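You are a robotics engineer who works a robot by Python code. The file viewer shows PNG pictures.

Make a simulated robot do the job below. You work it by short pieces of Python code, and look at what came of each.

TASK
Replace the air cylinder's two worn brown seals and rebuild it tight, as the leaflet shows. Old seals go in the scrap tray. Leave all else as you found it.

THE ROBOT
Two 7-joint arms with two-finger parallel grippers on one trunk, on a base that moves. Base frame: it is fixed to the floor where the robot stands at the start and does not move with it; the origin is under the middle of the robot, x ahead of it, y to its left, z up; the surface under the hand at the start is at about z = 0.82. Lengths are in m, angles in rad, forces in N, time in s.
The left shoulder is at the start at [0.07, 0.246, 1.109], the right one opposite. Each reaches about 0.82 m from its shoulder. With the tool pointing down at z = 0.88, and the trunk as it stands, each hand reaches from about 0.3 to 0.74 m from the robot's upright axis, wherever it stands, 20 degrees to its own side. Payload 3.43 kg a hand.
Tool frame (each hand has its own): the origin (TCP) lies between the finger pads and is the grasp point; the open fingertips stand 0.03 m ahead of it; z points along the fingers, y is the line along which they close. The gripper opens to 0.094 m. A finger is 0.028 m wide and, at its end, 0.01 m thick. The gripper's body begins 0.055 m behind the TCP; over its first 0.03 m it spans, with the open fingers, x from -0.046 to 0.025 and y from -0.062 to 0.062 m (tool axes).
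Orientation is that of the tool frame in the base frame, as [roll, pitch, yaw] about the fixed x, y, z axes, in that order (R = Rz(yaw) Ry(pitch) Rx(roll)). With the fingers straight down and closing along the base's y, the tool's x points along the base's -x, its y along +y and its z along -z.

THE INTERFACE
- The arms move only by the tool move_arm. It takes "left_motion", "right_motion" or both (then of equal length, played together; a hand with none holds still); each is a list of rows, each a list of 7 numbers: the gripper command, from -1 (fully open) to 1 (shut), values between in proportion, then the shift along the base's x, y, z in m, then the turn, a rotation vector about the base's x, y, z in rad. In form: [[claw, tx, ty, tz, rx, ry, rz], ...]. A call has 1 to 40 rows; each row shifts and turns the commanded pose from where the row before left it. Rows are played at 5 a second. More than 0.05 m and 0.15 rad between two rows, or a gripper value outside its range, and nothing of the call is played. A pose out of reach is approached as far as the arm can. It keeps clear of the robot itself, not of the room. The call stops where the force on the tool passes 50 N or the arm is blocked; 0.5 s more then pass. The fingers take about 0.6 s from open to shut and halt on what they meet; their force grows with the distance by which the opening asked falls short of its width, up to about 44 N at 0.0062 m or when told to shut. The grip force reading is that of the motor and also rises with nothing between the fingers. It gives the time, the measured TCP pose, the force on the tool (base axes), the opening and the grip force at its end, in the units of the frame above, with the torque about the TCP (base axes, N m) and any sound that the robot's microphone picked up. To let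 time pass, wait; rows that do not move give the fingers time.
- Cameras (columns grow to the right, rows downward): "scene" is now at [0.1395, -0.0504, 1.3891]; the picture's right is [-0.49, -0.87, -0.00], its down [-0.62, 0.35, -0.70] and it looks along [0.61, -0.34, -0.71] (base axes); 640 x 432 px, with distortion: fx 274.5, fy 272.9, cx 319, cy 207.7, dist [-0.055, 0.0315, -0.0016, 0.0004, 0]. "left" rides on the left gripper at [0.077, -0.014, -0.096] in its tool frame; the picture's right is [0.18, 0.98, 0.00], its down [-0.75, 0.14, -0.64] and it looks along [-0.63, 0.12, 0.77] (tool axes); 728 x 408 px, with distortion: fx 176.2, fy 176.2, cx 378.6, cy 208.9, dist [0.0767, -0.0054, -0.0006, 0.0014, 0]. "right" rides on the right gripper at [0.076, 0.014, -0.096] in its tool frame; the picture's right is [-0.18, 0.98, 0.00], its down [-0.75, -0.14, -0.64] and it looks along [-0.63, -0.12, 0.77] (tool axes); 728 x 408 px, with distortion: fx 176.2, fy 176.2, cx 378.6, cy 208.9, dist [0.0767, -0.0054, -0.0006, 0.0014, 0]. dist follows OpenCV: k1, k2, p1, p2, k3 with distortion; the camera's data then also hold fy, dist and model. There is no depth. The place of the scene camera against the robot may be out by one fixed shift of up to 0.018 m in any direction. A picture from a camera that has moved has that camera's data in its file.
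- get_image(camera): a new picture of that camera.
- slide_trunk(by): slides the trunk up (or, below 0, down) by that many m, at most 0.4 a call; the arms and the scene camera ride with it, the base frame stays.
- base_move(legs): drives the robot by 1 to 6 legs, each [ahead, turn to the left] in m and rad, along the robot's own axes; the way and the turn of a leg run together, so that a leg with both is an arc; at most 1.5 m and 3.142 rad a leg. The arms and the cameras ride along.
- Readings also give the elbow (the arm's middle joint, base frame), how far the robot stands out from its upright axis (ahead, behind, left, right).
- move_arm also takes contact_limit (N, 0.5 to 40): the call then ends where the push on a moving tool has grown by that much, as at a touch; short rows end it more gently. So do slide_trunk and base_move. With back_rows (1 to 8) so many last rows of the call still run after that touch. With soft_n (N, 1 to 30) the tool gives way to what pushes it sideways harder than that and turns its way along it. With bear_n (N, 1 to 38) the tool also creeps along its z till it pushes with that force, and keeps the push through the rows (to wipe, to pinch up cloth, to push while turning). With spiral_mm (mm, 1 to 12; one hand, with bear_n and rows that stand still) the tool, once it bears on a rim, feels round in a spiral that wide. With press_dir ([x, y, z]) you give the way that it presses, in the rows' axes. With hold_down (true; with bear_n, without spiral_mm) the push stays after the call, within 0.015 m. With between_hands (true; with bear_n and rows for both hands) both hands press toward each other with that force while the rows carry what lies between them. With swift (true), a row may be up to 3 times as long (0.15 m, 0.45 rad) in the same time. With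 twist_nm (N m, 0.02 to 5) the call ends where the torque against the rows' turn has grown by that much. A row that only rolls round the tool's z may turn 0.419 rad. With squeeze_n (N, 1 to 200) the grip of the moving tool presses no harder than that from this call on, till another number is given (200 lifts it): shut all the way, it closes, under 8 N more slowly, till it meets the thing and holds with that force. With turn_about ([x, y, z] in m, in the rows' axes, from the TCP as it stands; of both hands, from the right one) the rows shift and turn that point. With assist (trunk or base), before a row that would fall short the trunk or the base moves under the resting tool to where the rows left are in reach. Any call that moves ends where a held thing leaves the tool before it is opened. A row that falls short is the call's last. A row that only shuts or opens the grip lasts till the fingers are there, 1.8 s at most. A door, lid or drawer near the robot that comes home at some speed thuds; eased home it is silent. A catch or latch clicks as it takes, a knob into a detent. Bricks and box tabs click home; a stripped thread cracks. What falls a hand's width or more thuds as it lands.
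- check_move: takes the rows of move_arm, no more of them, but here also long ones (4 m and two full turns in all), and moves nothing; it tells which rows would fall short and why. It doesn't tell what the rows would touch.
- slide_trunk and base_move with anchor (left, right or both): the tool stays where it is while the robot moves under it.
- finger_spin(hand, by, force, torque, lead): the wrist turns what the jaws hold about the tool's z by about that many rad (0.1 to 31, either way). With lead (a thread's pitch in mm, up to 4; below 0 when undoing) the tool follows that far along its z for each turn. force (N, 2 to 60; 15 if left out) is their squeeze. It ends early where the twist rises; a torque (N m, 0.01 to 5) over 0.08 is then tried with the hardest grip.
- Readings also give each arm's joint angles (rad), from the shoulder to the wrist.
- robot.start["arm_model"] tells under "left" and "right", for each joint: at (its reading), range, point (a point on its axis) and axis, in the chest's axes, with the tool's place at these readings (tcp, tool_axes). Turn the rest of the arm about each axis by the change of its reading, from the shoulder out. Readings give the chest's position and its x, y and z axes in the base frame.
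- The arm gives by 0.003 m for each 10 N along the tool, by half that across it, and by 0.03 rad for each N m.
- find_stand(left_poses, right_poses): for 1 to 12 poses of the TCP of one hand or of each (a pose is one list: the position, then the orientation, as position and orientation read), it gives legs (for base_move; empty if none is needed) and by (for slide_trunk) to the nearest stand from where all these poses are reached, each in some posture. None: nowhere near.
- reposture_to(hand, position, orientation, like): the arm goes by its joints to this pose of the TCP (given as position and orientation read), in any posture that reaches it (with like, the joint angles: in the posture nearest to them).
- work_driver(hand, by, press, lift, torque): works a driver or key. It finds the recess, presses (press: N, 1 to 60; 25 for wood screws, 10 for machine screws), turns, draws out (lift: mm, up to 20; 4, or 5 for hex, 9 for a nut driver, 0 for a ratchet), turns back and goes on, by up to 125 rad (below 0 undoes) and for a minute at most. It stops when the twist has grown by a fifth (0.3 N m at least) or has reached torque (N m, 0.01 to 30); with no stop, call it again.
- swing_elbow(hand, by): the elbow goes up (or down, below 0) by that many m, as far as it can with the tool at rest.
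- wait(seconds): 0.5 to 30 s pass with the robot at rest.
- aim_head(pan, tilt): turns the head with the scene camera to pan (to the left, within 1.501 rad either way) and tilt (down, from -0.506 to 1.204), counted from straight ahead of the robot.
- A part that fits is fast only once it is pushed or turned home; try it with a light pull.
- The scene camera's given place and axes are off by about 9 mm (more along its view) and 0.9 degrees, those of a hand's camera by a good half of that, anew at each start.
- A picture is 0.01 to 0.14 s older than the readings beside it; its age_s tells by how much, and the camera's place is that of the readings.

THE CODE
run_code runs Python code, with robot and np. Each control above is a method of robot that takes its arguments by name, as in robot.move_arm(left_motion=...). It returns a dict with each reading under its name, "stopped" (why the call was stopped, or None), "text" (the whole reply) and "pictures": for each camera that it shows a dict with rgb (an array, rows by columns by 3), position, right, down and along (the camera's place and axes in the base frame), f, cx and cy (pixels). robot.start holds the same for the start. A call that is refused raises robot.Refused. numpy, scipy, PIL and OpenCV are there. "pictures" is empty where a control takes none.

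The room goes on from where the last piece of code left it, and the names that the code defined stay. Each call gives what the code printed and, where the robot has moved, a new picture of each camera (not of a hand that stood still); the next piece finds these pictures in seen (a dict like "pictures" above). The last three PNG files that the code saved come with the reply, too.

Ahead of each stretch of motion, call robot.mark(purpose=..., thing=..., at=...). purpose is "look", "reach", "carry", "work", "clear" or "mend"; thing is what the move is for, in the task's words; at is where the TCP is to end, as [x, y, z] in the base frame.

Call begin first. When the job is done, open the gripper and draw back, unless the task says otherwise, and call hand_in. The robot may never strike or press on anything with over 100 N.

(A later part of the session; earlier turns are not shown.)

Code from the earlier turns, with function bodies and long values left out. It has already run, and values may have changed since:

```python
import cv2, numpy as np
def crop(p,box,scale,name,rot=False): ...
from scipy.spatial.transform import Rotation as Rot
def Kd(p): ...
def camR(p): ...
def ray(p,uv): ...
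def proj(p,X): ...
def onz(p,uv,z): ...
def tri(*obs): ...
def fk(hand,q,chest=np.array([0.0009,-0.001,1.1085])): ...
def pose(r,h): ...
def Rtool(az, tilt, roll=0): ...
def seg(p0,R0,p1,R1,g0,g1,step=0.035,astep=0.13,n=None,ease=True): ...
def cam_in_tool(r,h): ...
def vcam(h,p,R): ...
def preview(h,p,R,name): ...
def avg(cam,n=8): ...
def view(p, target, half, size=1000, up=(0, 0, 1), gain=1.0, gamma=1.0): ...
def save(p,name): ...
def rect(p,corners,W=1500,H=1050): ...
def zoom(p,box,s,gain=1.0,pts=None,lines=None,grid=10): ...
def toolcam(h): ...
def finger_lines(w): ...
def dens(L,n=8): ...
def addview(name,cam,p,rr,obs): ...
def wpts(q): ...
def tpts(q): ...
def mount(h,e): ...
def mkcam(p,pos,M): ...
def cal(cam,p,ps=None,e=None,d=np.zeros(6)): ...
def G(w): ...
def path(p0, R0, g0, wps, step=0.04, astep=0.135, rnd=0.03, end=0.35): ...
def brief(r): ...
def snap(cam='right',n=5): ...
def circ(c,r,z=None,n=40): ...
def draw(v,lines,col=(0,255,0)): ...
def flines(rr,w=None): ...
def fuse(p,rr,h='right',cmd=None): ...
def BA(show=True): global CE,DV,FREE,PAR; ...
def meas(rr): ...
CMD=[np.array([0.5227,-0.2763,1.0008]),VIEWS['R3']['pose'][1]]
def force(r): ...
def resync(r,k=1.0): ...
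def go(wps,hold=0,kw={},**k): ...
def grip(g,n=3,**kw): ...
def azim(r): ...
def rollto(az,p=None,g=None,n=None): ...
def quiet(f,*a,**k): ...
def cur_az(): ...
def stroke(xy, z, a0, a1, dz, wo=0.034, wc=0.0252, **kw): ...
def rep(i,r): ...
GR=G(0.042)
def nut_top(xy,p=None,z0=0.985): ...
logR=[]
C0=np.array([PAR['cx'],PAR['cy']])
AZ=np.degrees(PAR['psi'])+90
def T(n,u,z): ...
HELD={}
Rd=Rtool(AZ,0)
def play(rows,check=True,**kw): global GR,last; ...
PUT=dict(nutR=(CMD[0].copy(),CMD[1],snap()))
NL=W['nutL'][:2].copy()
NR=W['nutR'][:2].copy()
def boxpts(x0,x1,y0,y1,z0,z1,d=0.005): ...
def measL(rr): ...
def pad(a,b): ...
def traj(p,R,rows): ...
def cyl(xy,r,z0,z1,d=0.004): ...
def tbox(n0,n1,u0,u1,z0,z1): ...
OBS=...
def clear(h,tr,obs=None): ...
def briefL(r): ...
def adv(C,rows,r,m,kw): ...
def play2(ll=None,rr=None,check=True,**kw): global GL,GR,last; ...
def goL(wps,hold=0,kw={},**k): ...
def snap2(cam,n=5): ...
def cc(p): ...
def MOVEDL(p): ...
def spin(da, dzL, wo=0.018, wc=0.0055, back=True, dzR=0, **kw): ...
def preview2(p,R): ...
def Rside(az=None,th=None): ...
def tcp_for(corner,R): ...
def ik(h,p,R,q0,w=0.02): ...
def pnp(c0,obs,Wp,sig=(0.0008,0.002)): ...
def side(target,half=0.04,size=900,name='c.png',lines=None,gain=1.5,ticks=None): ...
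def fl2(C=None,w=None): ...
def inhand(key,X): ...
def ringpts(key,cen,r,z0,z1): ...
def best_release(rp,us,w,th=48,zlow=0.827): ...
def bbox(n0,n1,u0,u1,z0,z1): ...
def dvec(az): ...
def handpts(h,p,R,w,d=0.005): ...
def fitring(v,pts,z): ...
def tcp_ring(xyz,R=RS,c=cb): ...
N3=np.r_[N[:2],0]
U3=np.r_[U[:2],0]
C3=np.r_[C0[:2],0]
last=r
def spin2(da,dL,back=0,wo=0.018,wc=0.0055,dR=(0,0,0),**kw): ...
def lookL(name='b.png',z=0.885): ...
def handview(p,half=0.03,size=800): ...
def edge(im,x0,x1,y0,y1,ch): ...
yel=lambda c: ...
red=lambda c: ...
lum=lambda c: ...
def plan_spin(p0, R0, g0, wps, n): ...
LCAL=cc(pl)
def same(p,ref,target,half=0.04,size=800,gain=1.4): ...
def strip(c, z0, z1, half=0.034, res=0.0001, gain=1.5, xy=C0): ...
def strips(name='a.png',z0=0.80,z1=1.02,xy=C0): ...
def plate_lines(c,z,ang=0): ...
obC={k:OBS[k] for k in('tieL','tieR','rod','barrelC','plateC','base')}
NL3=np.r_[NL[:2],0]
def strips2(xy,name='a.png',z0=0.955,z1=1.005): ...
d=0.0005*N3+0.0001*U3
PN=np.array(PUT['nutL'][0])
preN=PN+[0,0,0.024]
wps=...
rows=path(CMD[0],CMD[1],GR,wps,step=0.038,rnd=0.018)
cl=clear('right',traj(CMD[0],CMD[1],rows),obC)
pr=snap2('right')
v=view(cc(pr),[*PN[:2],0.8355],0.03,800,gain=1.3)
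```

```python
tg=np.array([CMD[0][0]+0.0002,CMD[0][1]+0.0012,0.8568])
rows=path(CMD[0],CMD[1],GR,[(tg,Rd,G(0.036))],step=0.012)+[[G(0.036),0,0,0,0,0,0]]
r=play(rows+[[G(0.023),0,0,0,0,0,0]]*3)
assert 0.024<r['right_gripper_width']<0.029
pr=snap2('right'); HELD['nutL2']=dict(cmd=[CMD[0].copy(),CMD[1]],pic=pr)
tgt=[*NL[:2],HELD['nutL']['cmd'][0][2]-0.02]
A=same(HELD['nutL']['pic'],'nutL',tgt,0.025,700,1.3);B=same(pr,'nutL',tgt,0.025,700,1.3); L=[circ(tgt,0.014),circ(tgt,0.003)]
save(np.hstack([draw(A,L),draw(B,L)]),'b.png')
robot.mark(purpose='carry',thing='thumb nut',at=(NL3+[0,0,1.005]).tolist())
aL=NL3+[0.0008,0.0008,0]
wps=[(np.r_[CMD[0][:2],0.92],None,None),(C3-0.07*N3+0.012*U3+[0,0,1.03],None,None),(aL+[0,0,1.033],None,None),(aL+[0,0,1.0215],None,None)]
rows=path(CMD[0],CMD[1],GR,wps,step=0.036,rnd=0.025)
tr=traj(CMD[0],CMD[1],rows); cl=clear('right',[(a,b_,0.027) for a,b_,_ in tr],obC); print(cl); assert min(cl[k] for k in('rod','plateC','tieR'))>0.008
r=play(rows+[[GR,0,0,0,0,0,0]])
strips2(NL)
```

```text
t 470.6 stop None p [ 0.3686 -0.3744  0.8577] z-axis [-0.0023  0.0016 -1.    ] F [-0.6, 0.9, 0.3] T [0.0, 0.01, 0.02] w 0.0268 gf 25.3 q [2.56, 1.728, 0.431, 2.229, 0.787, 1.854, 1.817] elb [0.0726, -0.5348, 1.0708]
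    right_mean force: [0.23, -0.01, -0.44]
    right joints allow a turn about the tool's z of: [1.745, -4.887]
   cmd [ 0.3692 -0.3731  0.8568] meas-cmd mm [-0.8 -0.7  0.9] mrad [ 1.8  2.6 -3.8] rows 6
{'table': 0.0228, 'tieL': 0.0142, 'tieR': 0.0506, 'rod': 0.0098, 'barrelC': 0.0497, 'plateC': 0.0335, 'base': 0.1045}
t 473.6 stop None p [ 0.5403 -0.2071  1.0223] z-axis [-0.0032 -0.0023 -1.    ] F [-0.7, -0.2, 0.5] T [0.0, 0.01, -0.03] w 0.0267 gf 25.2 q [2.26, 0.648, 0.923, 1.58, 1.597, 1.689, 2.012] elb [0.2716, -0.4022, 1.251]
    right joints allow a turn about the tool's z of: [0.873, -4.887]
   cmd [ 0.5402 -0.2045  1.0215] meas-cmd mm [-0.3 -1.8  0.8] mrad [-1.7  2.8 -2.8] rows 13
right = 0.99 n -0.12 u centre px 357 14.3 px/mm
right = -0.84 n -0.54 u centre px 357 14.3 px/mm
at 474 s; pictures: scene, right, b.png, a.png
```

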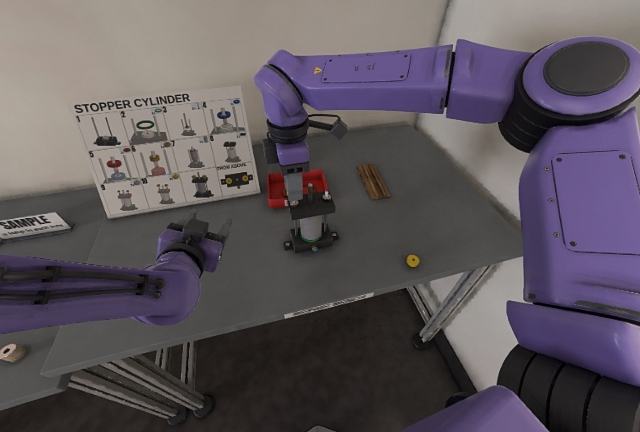

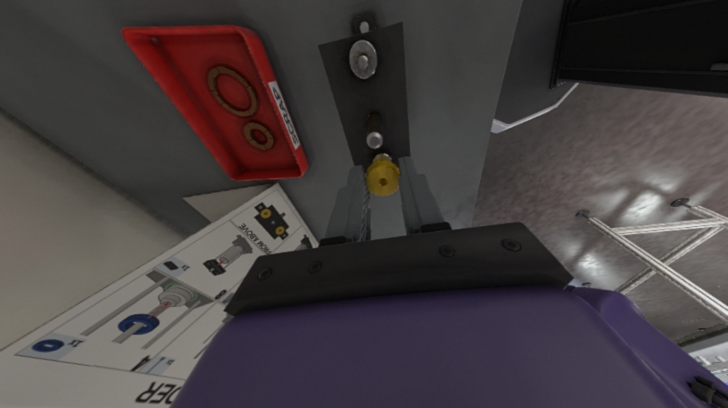

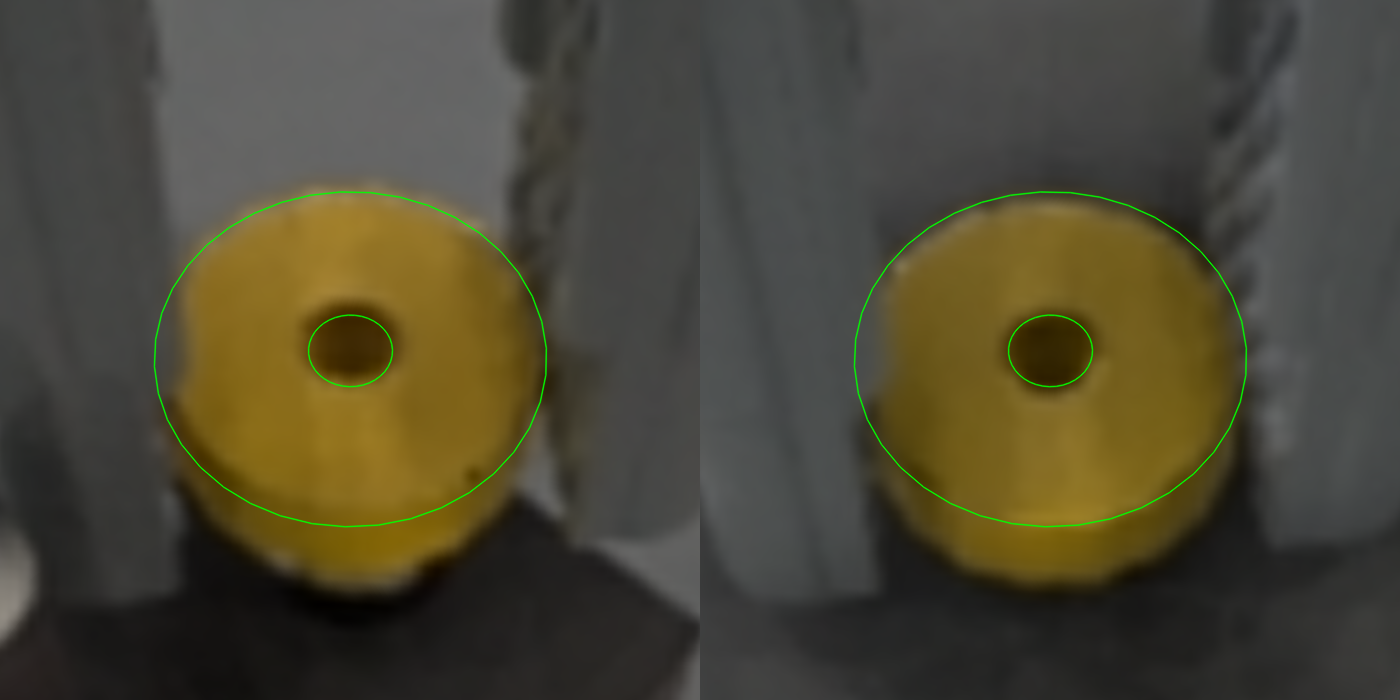

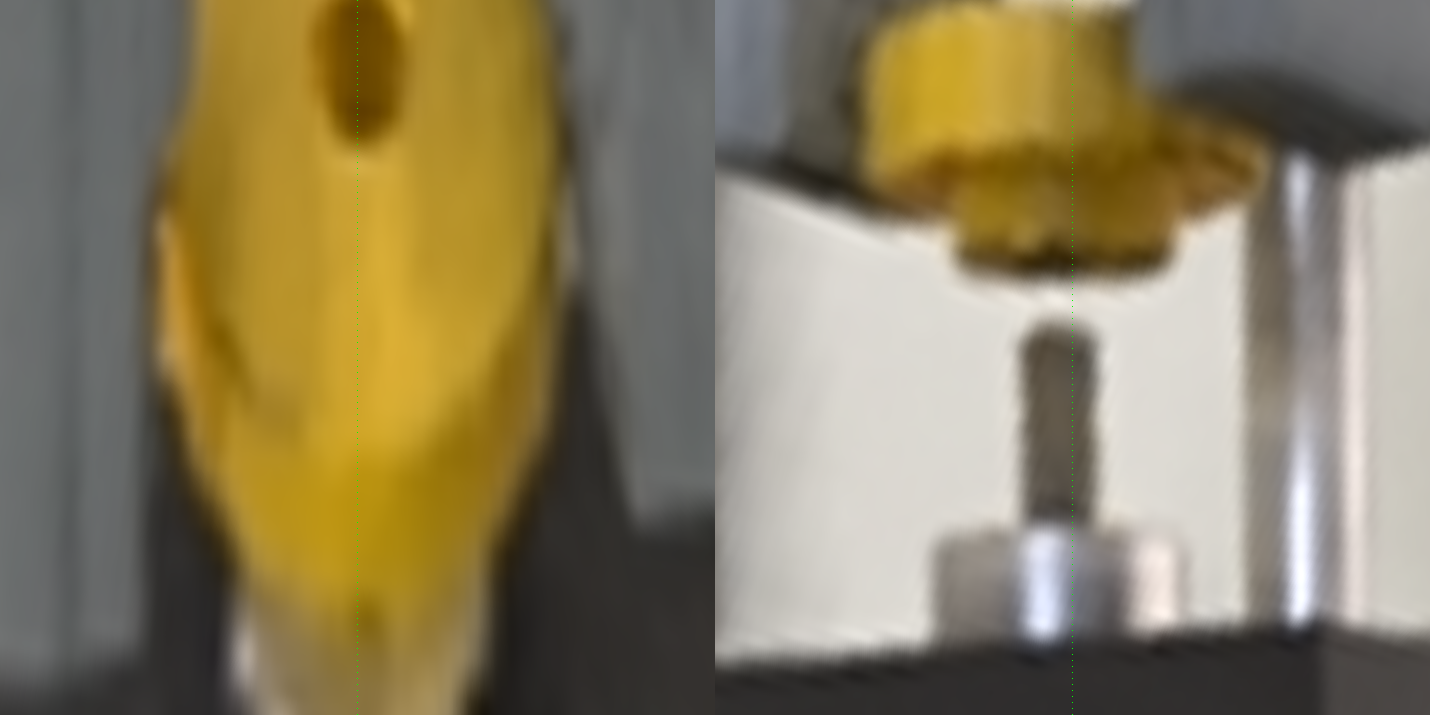

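```python
d=0.0001*N3+0.0004*U3
r=play([[GR,*(d+[0,0,-0.002]),0,0,0]]+[[GR,0,0,-0.0025,0,0,0]]*7,contact_limit=4)
strips2(NL)
```

```text
t 475.8 stop stopped in row 8 (right hand): the force on the tool changed by as much as was asked; the commanded pose now lies on the row's line, as far along as the tool got p [ 0.54   -0.2048  1.0066] z-axis [-0.0032 -0.0023 -1.    ] F [0.1, 1.1, 0.3] T [0.01, 0.03, -0.02] w 0.0267 gf 25.1 q [2.234, 0.653, 0.922, 1.595, 1.59, 1.653, 2.04] elb [0.2769, -0.4037, 1.2465]
    right joints allow a turn about the tool's z of: [0.873, -4.887]
    stopped in row 8 (right hand): the force on the tool changed by as much as was asked; the commanded pose now lies on the row's line, as far along as the tool got
   cmd [ 0.5404 -0.2041  1.0068] meas-cmd mm [-0.6 -0.3  0. ] mrad [-1.4  2.2 -3. ] rows 8
right = 0.99 n -0.13 u centre px 357 14.3 px/mm
right = -0.84 n -0.54 u centre px 357 14.3 px/mm
at 476 s; pictures: scene, right, a.png
```

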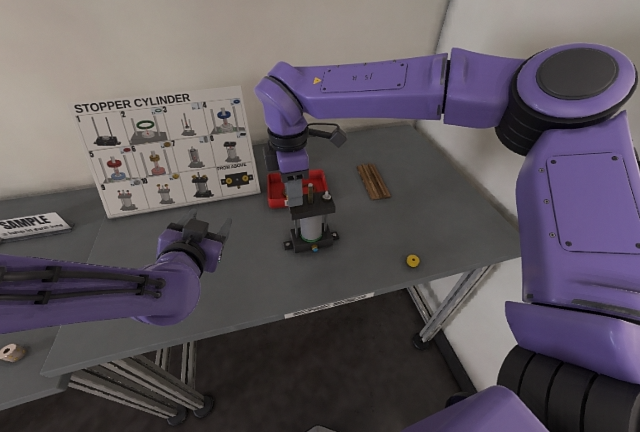

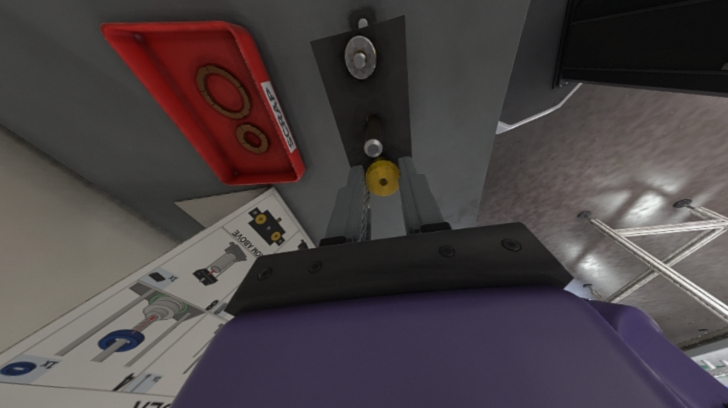

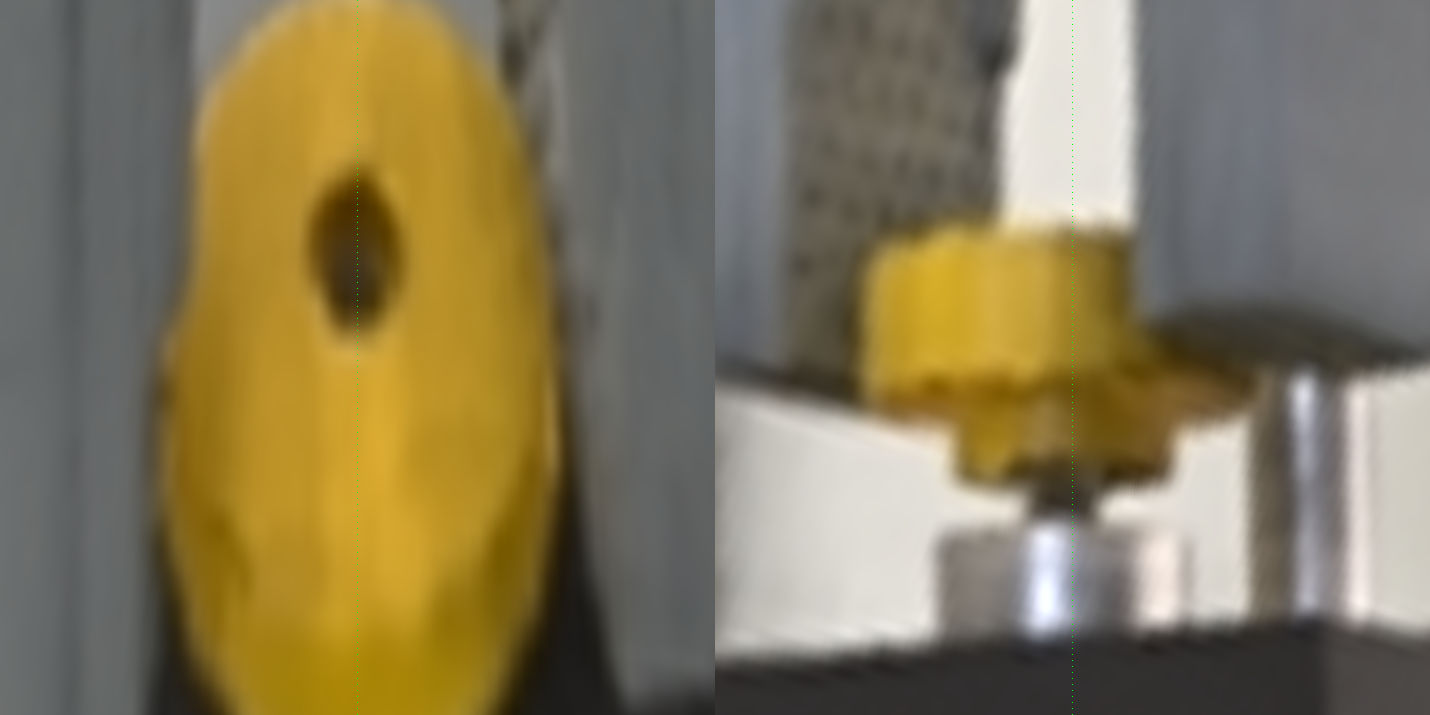

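```python
robot.mark(purpose='work',thing='thumb nut',at=[*NL[:2].tolist(),1.002])
xyL=CMD[0][:2].copy(); zL=CMD[0][2]-0.0006
def nut_gap(xy,name=None):
    plx=snap('left',6); cL=mkcam(plx,LCAL['position'],camR(LCAL)); im,s,zz,rt=strip(cL,0.955,0.995,half=0.02,res=0.0001,gain=1.3,xy=xy)
    if name: save(cv2.resize(im.astype(np.uint8),None,fx=2,fy=2),name)
    y=(np.minimum(im[...,0],im[...,1])-im[...,2])[:,(s>-0.0065)&(s<0.005)].mean(1); m=y.max()
    i=np.where(y>0.35*m)[0]; return round(float(zz[i[-1]]),4),round(float(zz[i[0]]),4)
print('before',nut_gap(NL))
da=np.radians(-47); r=quiet(play,[[GR,0,0,-0.0003,0,0,da/3]]*3,check=False); rep(0,r); zL=CMD[0][2]; print(nut_gap(NL))
for i in range(3):
    r=stroke(xyL,zL,AZ+48,AZ-47,-0.000264,wo=0.034,wc=0.024); zL-=0.000264; rep(i+1,r); print(nut_gap(NL,'a.png'))
    if r['stopped'] or abs(r['right_wrist_torque'][2])>0.1: break
```

```text
before (0.9718, 0.9895)
0 t 476.9 None p [ 0.54   -0.2048  1.0065] az 29 F [-1.9, 0.1, 1.1] T [-0.01, 0.03, 0.04] w 0.0267 gf 25.9 []
(0.9703, 0.9803)
1 t 480.5 None p [ 0.5384 -0.205   1.0057] az 29 F [-4.4, -0.4, 0.0] T [-0.03, 0.1, 0.05] w 0.0263 gf 17.4 []
(0.9705, 0.9795)
2 t 484.7 None p [ 0.5385 -0.2049  1.0068] az 29 F [-3.3, -0.2, 1.1] T [-0.03, 0.05, 0.03] w 0.0271 gf 21.1 []
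(0.97, 0.9798)
3 t 488.7 None p [ 0.539  -0.2048  1.0066] az 29 F [-2.3, 0.8, 1.6] T [0.08, 0.1, 0.04] w 0.0268 gf 16.5 []
(0.9695, 0.9793)
at 489 s; pictures: scene, right, a.png
```

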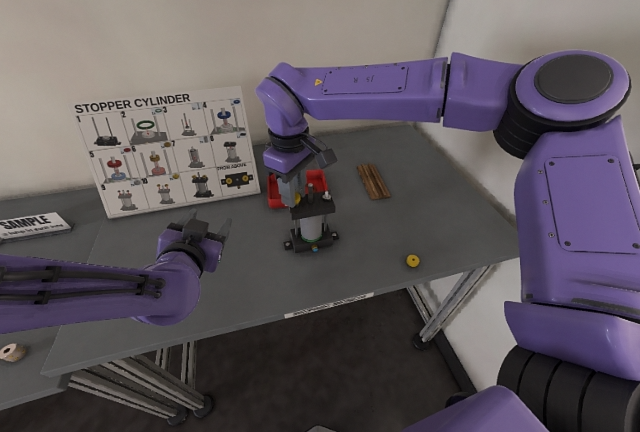

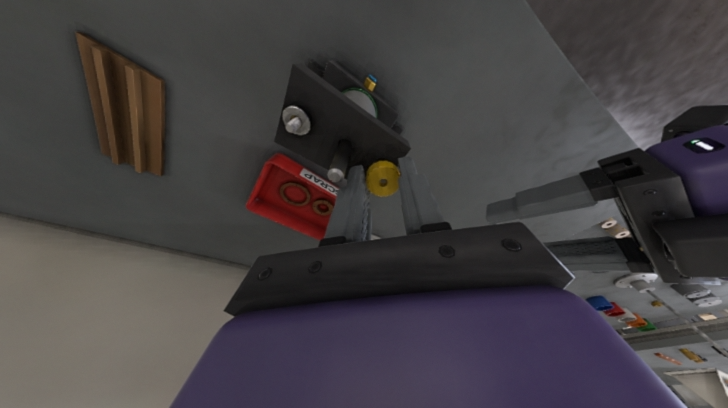

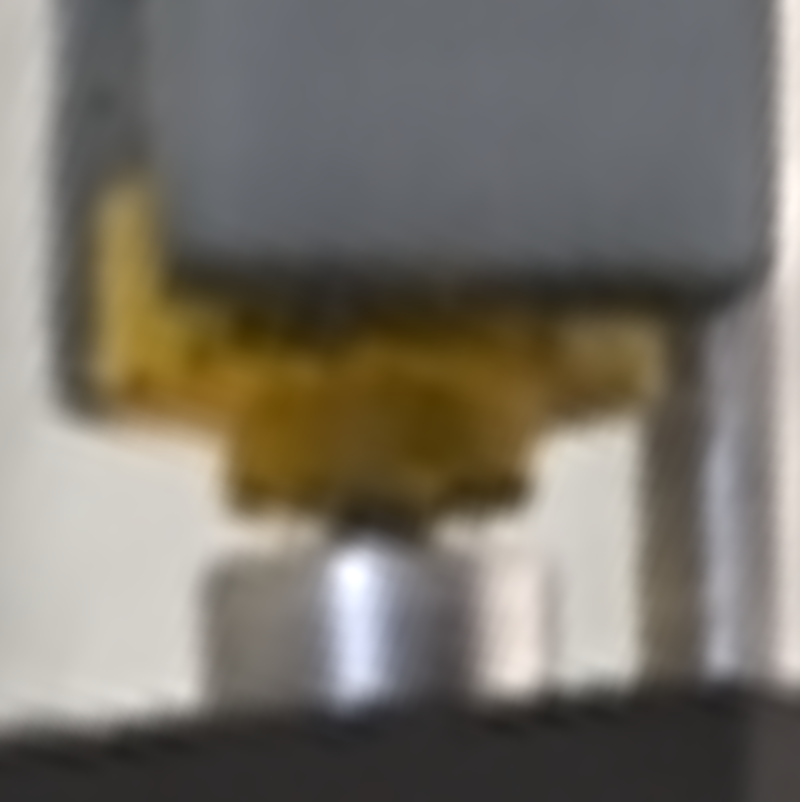

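```python
xyL=xyL+[-0.0006,0]
for i in range(4,18):
    r=stroke(xyL,zL,AZ+48,AZ-47,-0.000264,wo=0.034,wc=0.024,**({'twist_nm':0.2} if i>=13 else {})); zL-=0.000264; rep(i,r)
    if r['stopped'] or abs(r['right_wrist_torque'][2])>0.1: break
print(nut_gap(NL,'a.png'))
```

```text
4 t 492.3 None p [ 0.538  -0.2065  1.0044] az 29 F [-0.6, 0.5, 0.2] T [0.14, -0.01, 0.04] w 0.0264 gf 16.8 []
5 t 496.0 None p [ 0.5386 -0.2047  1.0054] az 29 F [-0.2, 0.0, 2.0] T [-0.02, 0.04, 0.02] w 0.027 gf 20.4 []
6 t 499.4 None p [ 0.5388 -0.2038  1.0022] az 29 F [-0.9, -0.4, -0.1] T [-0.04, 0.0, 0.03] w 0.0265 gf 16.8 []
7 t 503.3 None p [ 0.5392 -0.2036  1.0021] az 29 F [-1.4, 0.6, 0.2] T [-0.04, 0.0, 0.01] w 0.0267 gf 16.6 []
8 t 507.0 None p [ 0.5392 -0.2035  1.0018] az 29 F [-0.1, 1.6, 0.1] T [0.03, 0.02, 0.04] w 0.0269 gf 21.0 []
9 t 510.8 None p [ 0.5402 -0.2041  1.0032] az 29 F [-1.5, 0.9, 0.6] T [-0.05, -0.02, -0.02] w 0.0262 gf 16.7 []
10 t 514.5 None p [ 0.5397 -0.2047  1.0048] az 29 F [-0.5, -0.5, 3.0] T [-0.01, 0.02, 0.01] w 0.027 gf 21.6 []
11 t 517.9 None p [ 0.5377 -0.2038  1.0029] az 29 F [-0.8, 1.9, -0.6] T [0.03, 0.02, 0.02] w 0.0267 gf 21.4 []
12 t 521.3 None p [ 0.5396 -0.2039  1.0021] az 29 F [-0.2, 2.6, 0.2] T [0.0, -0.03, 0.02] w 0.0263 gf 12.7 []
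13 t 525.4 None p [ 0.5393 -0.204   1.0021] az 29 F [-0.7, 0.1, 1.4] T [-0.01, 0.03, -0.03] w 0.0267 gf 20.6 []
14 t 528.8 None p [ 0.5398 -0.205   1.0018] az 29 F [-0.7, 0.3, 0.9] T [-0.03, -0.02, 0.03] w 0.0268 gf 21.3 []
15 t 532.6 None p [ 0.538  -0.2054  1.0003] az 29 F [-2.0, -1.4, -0.2] T [0.06, 0.03, 0.09] w 0.0264 gf 13.1 []
16 t 536.5 stopped in row 11 (right hand): the torque grew by the amount asked; the commanded pose is now the measured one p [ 0.5392 -0.2023  0.9995] az 43 F [-1.0, -0.7, 1.4] T [0.02, 0.01, -0.17] w 0.0263 gf 17.2 []
(0.9673, 0.9743)
at 536 s; pictures: scene, right, a.png
```

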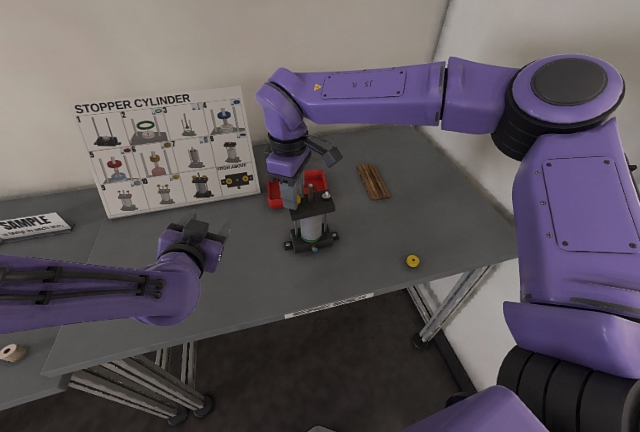

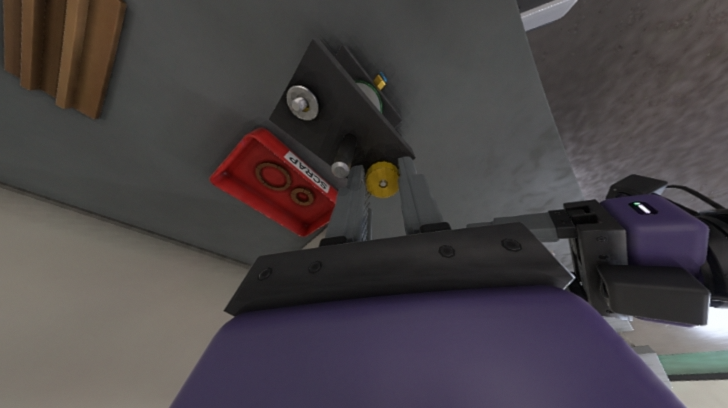

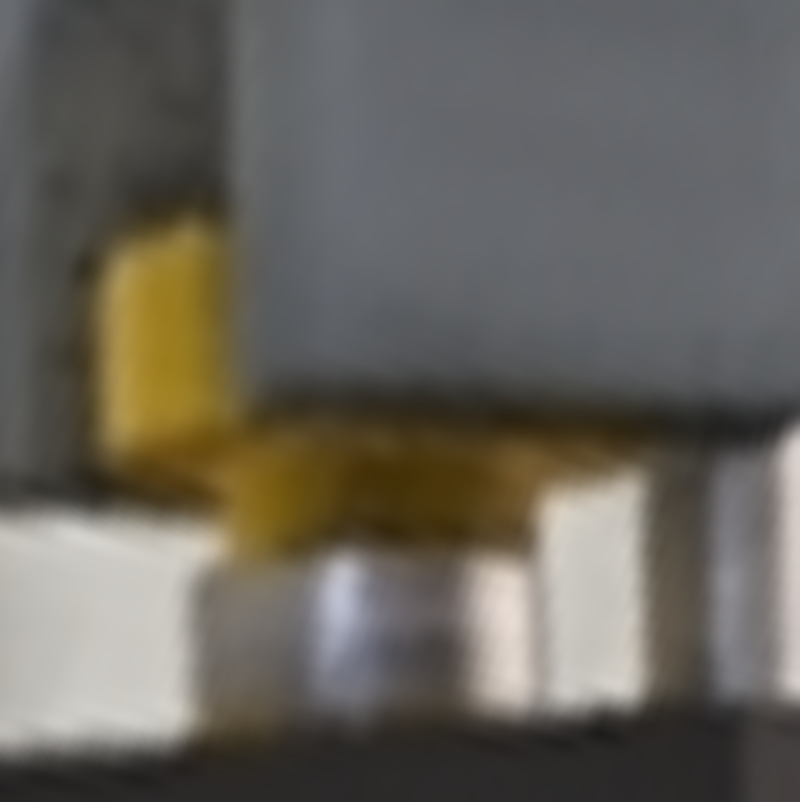

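```python
print(logR); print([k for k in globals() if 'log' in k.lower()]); print(last['text']); print(CMD[0],cur_az())
```

```text
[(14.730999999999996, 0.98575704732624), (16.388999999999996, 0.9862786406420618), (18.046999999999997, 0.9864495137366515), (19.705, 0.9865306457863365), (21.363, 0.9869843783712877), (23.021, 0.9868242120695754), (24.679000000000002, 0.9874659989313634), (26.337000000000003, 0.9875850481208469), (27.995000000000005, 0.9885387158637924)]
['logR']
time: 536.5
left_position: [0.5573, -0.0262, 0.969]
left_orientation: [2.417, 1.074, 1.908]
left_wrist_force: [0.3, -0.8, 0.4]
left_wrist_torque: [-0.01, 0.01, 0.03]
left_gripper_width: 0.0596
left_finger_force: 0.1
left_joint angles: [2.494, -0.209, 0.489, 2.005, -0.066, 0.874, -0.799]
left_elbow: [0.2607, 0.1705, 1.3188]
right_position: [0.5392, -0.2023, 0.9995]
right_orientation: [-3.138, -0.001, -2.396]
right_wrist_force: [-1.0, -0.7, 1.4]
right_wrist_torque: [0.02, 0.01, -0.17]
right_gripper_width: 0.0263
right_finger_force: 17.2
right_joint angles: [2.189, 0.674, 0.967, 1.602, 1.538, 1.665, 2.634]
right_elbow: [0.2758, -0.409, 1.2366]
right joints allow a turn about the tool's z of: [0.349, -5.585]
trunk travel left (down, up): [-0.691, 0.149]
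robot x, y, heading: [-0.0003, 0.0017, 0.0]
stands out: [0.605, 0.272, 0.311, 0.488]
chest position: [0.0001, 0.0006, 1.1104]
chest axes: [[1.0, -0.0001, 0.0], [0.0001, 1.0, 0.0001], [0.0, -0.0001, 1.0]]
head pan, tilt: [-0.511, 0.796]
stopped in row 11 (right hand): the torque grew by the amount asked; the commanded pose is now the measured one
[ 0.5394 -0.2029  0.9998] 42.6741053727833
at 536 s; pictures: none, as the robot has not moved
```

```python
a0=AZ+25; dA=np.radians(a0-cur_az()); n=int(np.ceil(dA/0.418)); dp=np.array([0.5394,-0.2042,1.001])-CMD[0]
fix=(Rtool(a0,0)*(Rot.from_rotvec([0,0,dA])*CMD[1]).inv()).as_rotvec()
rows=[[G(0.034),0,0,0,0,0,0]]+[[G(0.034),0,0,0,0,0,dA/n]]*n+[[G(0.034),*dp,*fix],[1.0,0,0,0,0,0,0]]+[[1.0,0,0,0,0,0,-0.075]]*4
r=quiet(play,rows,check=False); rep(0,r); tq=[r['right_wrist_torque'][2]]
for i in range(4):
    if tq[-1]>0.33 or cur_az()<AZ-47+14: break
    r=quiet(play,[[1.0,0,0,0,0,0,-0.07]]*3,check=False); rep(i+1,r); tq.append(r['right_wrist_torque'][2])
pr=snap2('right'); v=view(cc(pr),[*NL[:2],0.982],0.03,700,gain=1.4); save(v,'a.png')
```

```text
0 t 539.9 None p [ 0.5394 -0.2047  1.0004] az 85 F [-0.2, 0.2, -0.4] T [-0.03, 0.02, 0.32] w 0.0268 gf 44.4 []
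1 t 541.0 None p [ 0.5393 -0.2047  1.0004] az 73 F [0.2, 1.9, -0.4] T [0.04, -0.03, 0.43] w 0.0268 gf 43.3 []
at 541 s; pictures: scene, right, a.png
```

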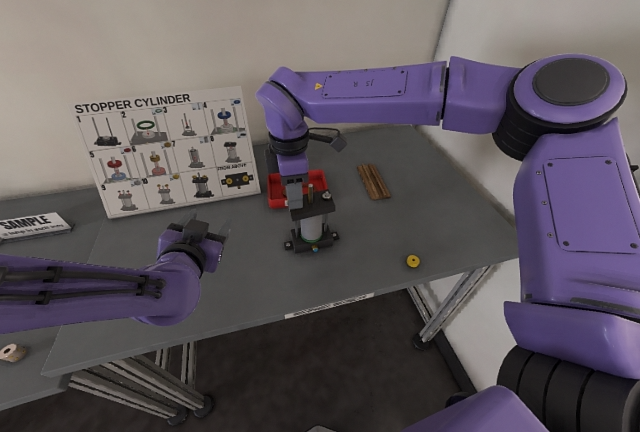

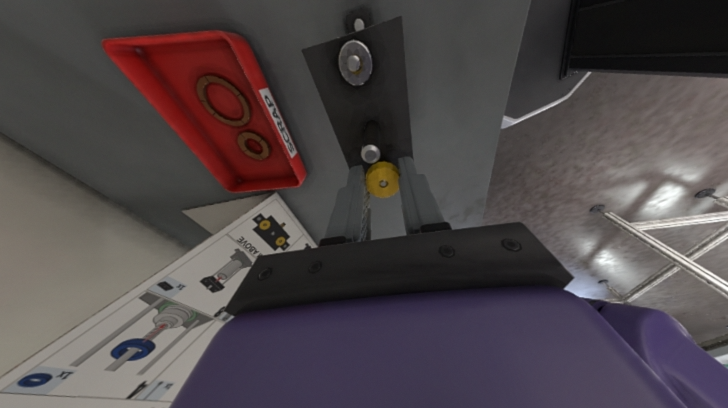

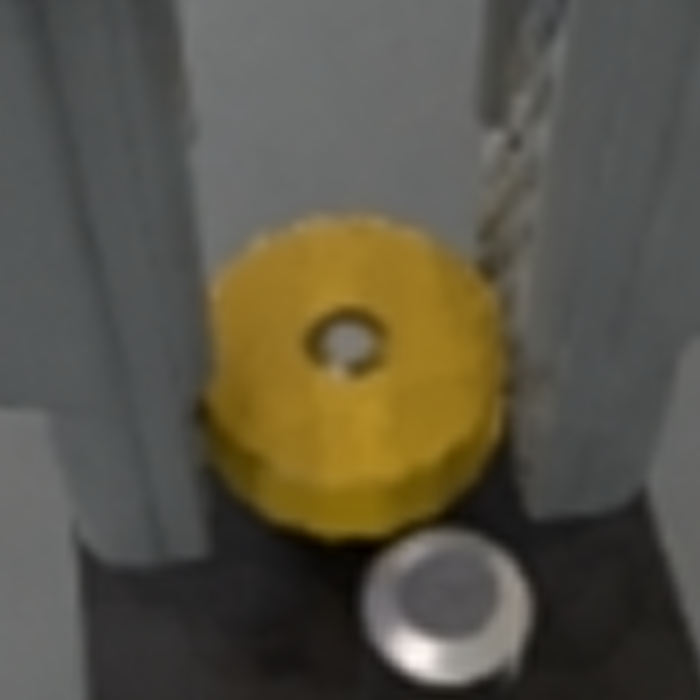

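```python
r=quiet(play,[[1.0,0,0,0,0,0,-0.075]]*3,check=False); rep(2,r); print([l for l in r['text'].split('\n') if ':' not in l or 'crack' in l])
pr2=snap2('right'); v=view(cc(pr2),[*NL[:2],0.982],0.03,700,gain=1.4); save(v,'a.png')
```

```text
2 t 542.1 None p [ 0.5384 -0.2059  1.0008] az 60 F [-0.7, -0.2, 0.6] T [-0.02, -0.01, 0.28] w 0.0268 gf 43.7 []
[]
at 542 s; pictures: scene, right, a.png
```

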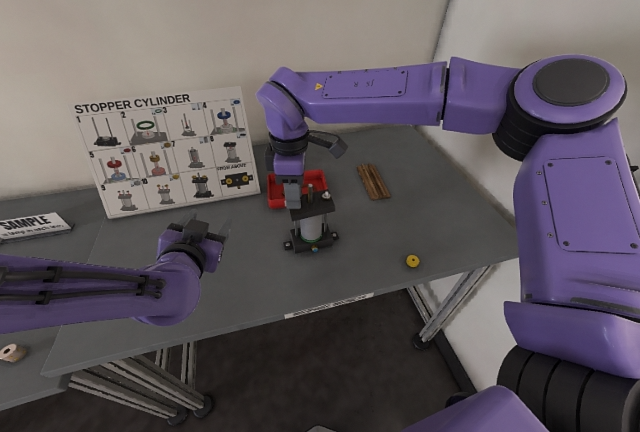

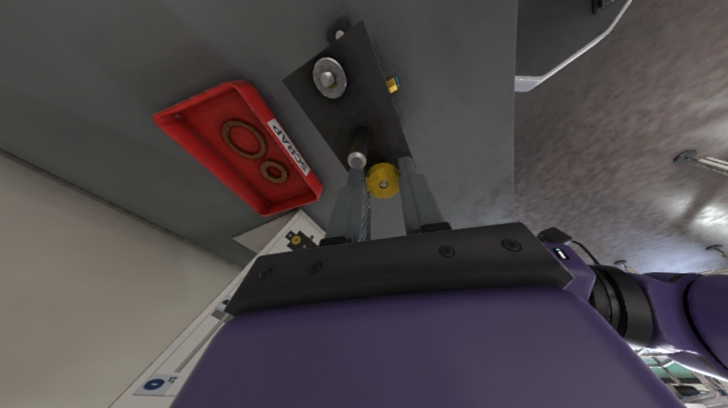

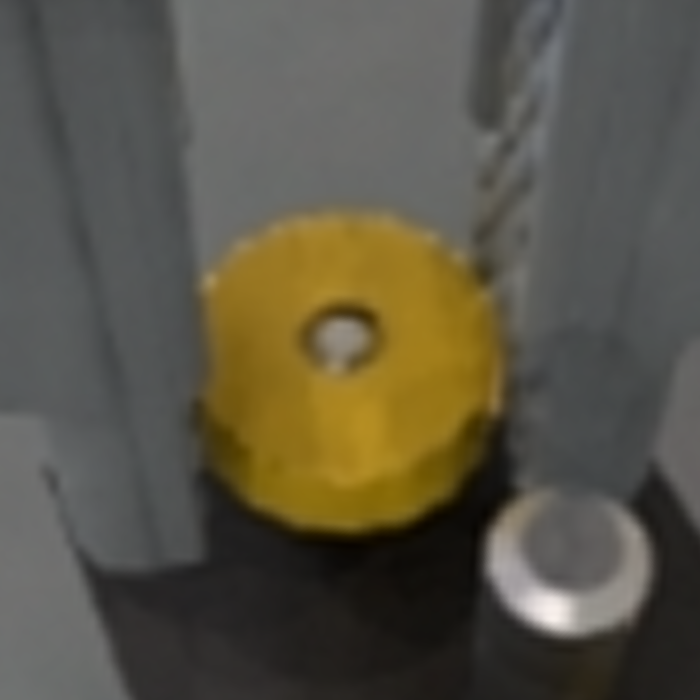

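```python
print(r['text'])
def topdown(c,cen,z,half=0.02,res=0.00006,gain=1.5):
    s=np.arange(-half,half,res); X,Y=np.meshgrid(s,-s); P=np.c_[cen[0]+X.ravel(),cen[1]+Y.ravel(),np.full(X.size,z)]
    uv=proj(c,P).reshape(*X.shape,2).astype(np.float32)
    return np.clip(cv2.remap(c['rgbf'].astype(np.float32),uv[...,0],uv[...,1],cv2.INTER_CUBIC)*gain,0,255).astype(np.uint8)
pr2=snap2('right',12)
save(np.hstack([topdown(cc(pr),NL,0.9825),topdown(cc(pr2),NL,0.9825)]),'a.png')
a=pr['rgbf'][155:205,358:408]; b_=pr2['rgbf'][155:205,358:408]
save(cv2.resize(np.clip(np.hstack([a,b_])*1.6,0,255).astype(np.uint8),None,fx=14,fy=14,interpolation=cv2.INTER_CUBIC),'b.png')
```

```text
time: 542.1
left_position: [0.5574, -0.0261, 0.969]
left_orientation: [2.418, 1.076, 1.909]
left_wrist_force: [-0.1, -0.1, 0.1]
left_wrist_torque: [0.03, 0.0, 0.01]
left_gripper_width: 0.0596
left_finger_force: 0.1
left_joint angles: [2.494, -0.209, 0.489, 2.005, -0.066, 0.876, -0.799]
left_elbow: [0.2602, 0.1719, 1.3201]
right_position: [0.5384, -0.2059, 1.0008]
right_orientation: [3.141, 0.002, -2.097]
right_wrist_force: [-0.7, -0.2, 0.6]
right_wrist_torque: [-0.02, -0.01, 0.28]
right_gripper_width: 0.0268
right_finger_force: 43.7
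right_joint angles: [2.19, 0.681, 0.969, 1.606, 1.538, 1.667, 2.33]
right_elbow: [0.2787, -0.4131, 1.237]
right joints allow a turn about the tool's z of: [0.698, -5.236]
trunk travel left (down, up): [-0.691, 0.149]
robot x, y, heading: [-0.0003, 0.0017, 0.0]
stands out: [0.605, 0.272, 0.311, 0.489]
chest position: [0.0002, 0.0008, 1.1104]
chest axes: [[1.0, -0.0003, -0.0001], [0.0003, 1.0, -0.0001], [0.0001, 0.0001, 1.0]]
head pan, tilt: [-0.511, 0.796]
at 542 s; pictures: a.png, b.png
```

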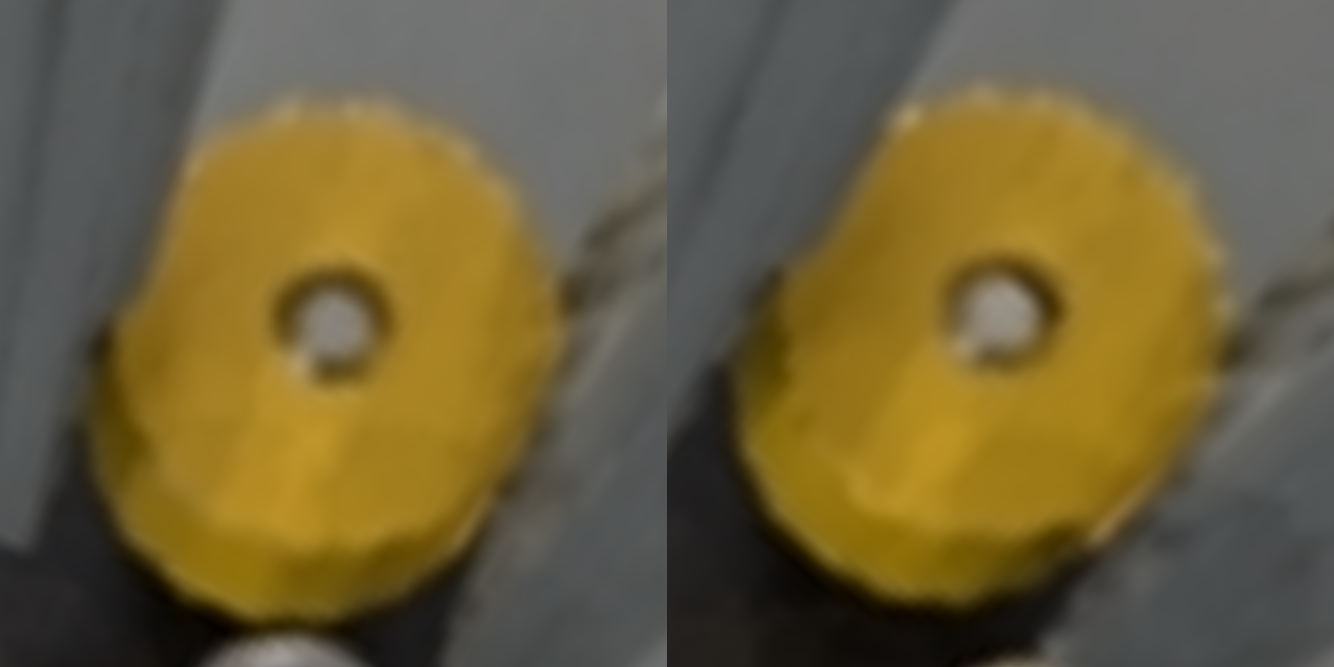

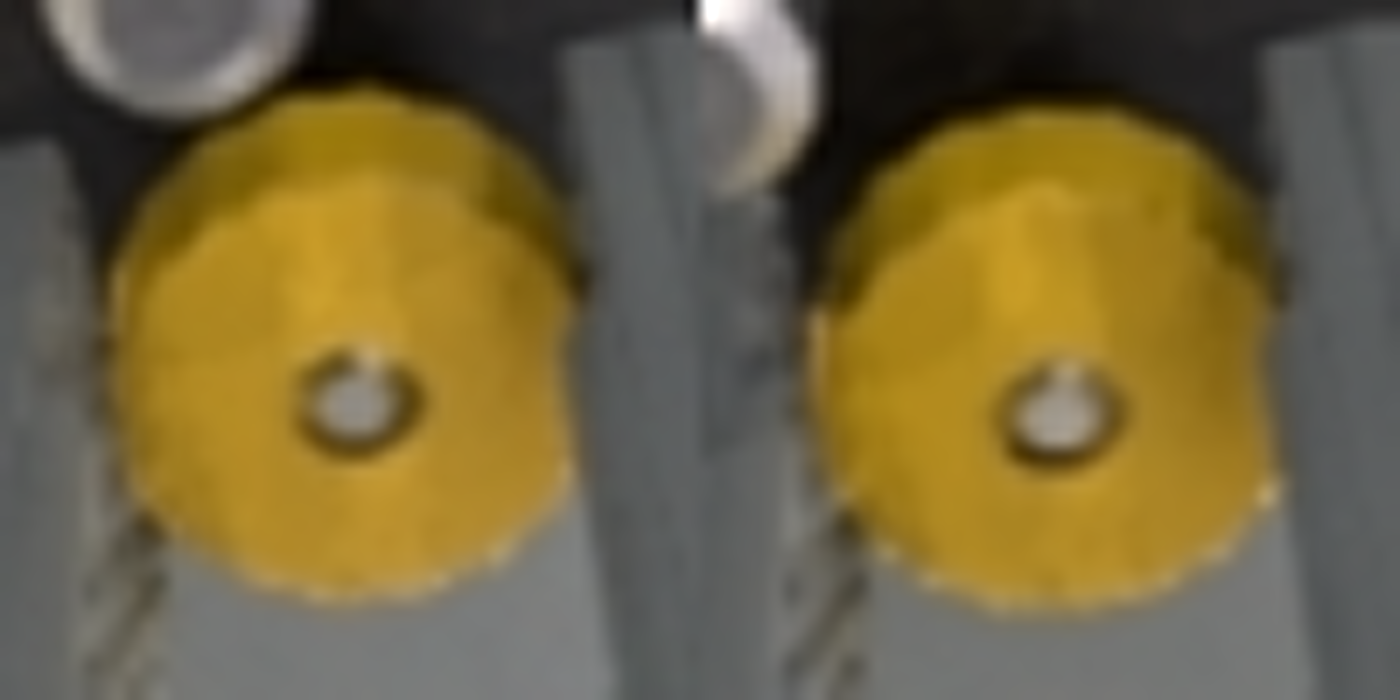

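```python
robot.mark(purpose='clear',thing='thumb nut',at=[*NL[:2].tolist(),1.035])
r=grip(G(0.036),2)
PN=np.array(PUT['nutR'][0]); print(PN,PUT['nutR'][2]['rr']['right_position'])
preN=PN+[0,0,0.024]
OBS['nutLC']=np.vstack([circ(NL3,r_,z_) for r_ in(0.007,0.014) for z_ in(0.972,0.977,0.9825)]); obC['nutLC']=OBS['nutLC']
robot.mark(purpose='reach',thing='thumb nut',at=PN.tolist())
wps=[(np.r_[CMD[0][:2],1.034],Rtool(AZ-6,0),G(0.038)),(C3-0.07*N3+0.015*U3+[0,0,1.032],Rd,None),(PN+[0,0,0.085],None,None),(preN+[0.0006,0.0008,0],Rd,None)]
rows=path(CMD[0],CMD[1],GR,wps,step=0.038,rnd=0.015)
cl=clear('right',traj(CMD[0],CMD[1],rows),obC); print(cl); assert min(cl.values())>0.003
r=play(rows+[[rows[-1][0],0,0,0,0,0,0]])
pr=snap2('right')
v=view(cc(pr),[*PN[:2],0.8365],0.03,800,gain=1.3); save(draw(v,fl2()+[circ([*PN[:2],0.8365],0.014),circ([*PN[:2],0.8365],0.003)]),'a.png')
pl,vl=side([*C0[:2],0.965],0.06,1000,'c.png',lines=[],gain=1.5,ticks=(NL,[0.967,0.982]))
```

```text
t 542.9 stop None p [ 0.5386 -0.2059  1.0006] z-axis [-0.0012  0.003  -1.    ] F [0.2, 0.0, -1.0] T [-0.02, 0.0, -0.02] w 0.0357 gf 0.0 q [2.189, 0.681, 0.969, 1.606, 1.538, 1.667, 2.339] elb [0.2787, -0.4131, 1.237]
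    right_mean force: [-0.12, 0.26, -0.19]
    right joints allow a turn about the tool's z of: [0.698, -5.236]
   cmd [ 0.5394 -0.2042  1.001 ] meas-cmd mm [-0.7 -1.2 -0.5] mrad [2.9 0.6 8.5] rows 2
[ 0.3575 -0.4185  0.8553] [0.3569, -0.4181, 0.8549]
{'table': 0.0293, 'tieL': 0.0149, 'tieR': 0.0465, 'rod': 0.0083, 'barrelC': 0.0403, 'plateC': 0.0227, 'base': 0.1207, 'nutLC': 0.004}
t 546.2 stop None p [ 0.3561 -0.4175  0.8786] z-axis [ 0.0011 -0.0023 -1.    ] F [0.7, -0.4, -0.1] T [0.02, 0.0, 0.0] w 0.0382 gf 0.0 q [2.487, 1.908, 0.649, 2.21, 0.614, 2.105, 1.503] elb [0.0411, -0.5272, 1.0317]
    right joints allow a turn about the tool's z of: [2.094, -4.712]
   cmd [ 0.3581 -0.4177  0.8793] meas-cmd mm [-1.6  0.3 -0.7] mrad [-2.7 -0.6  9.1] rows 15
at 546 s; pictures: scene, right, a.png, c.png
```

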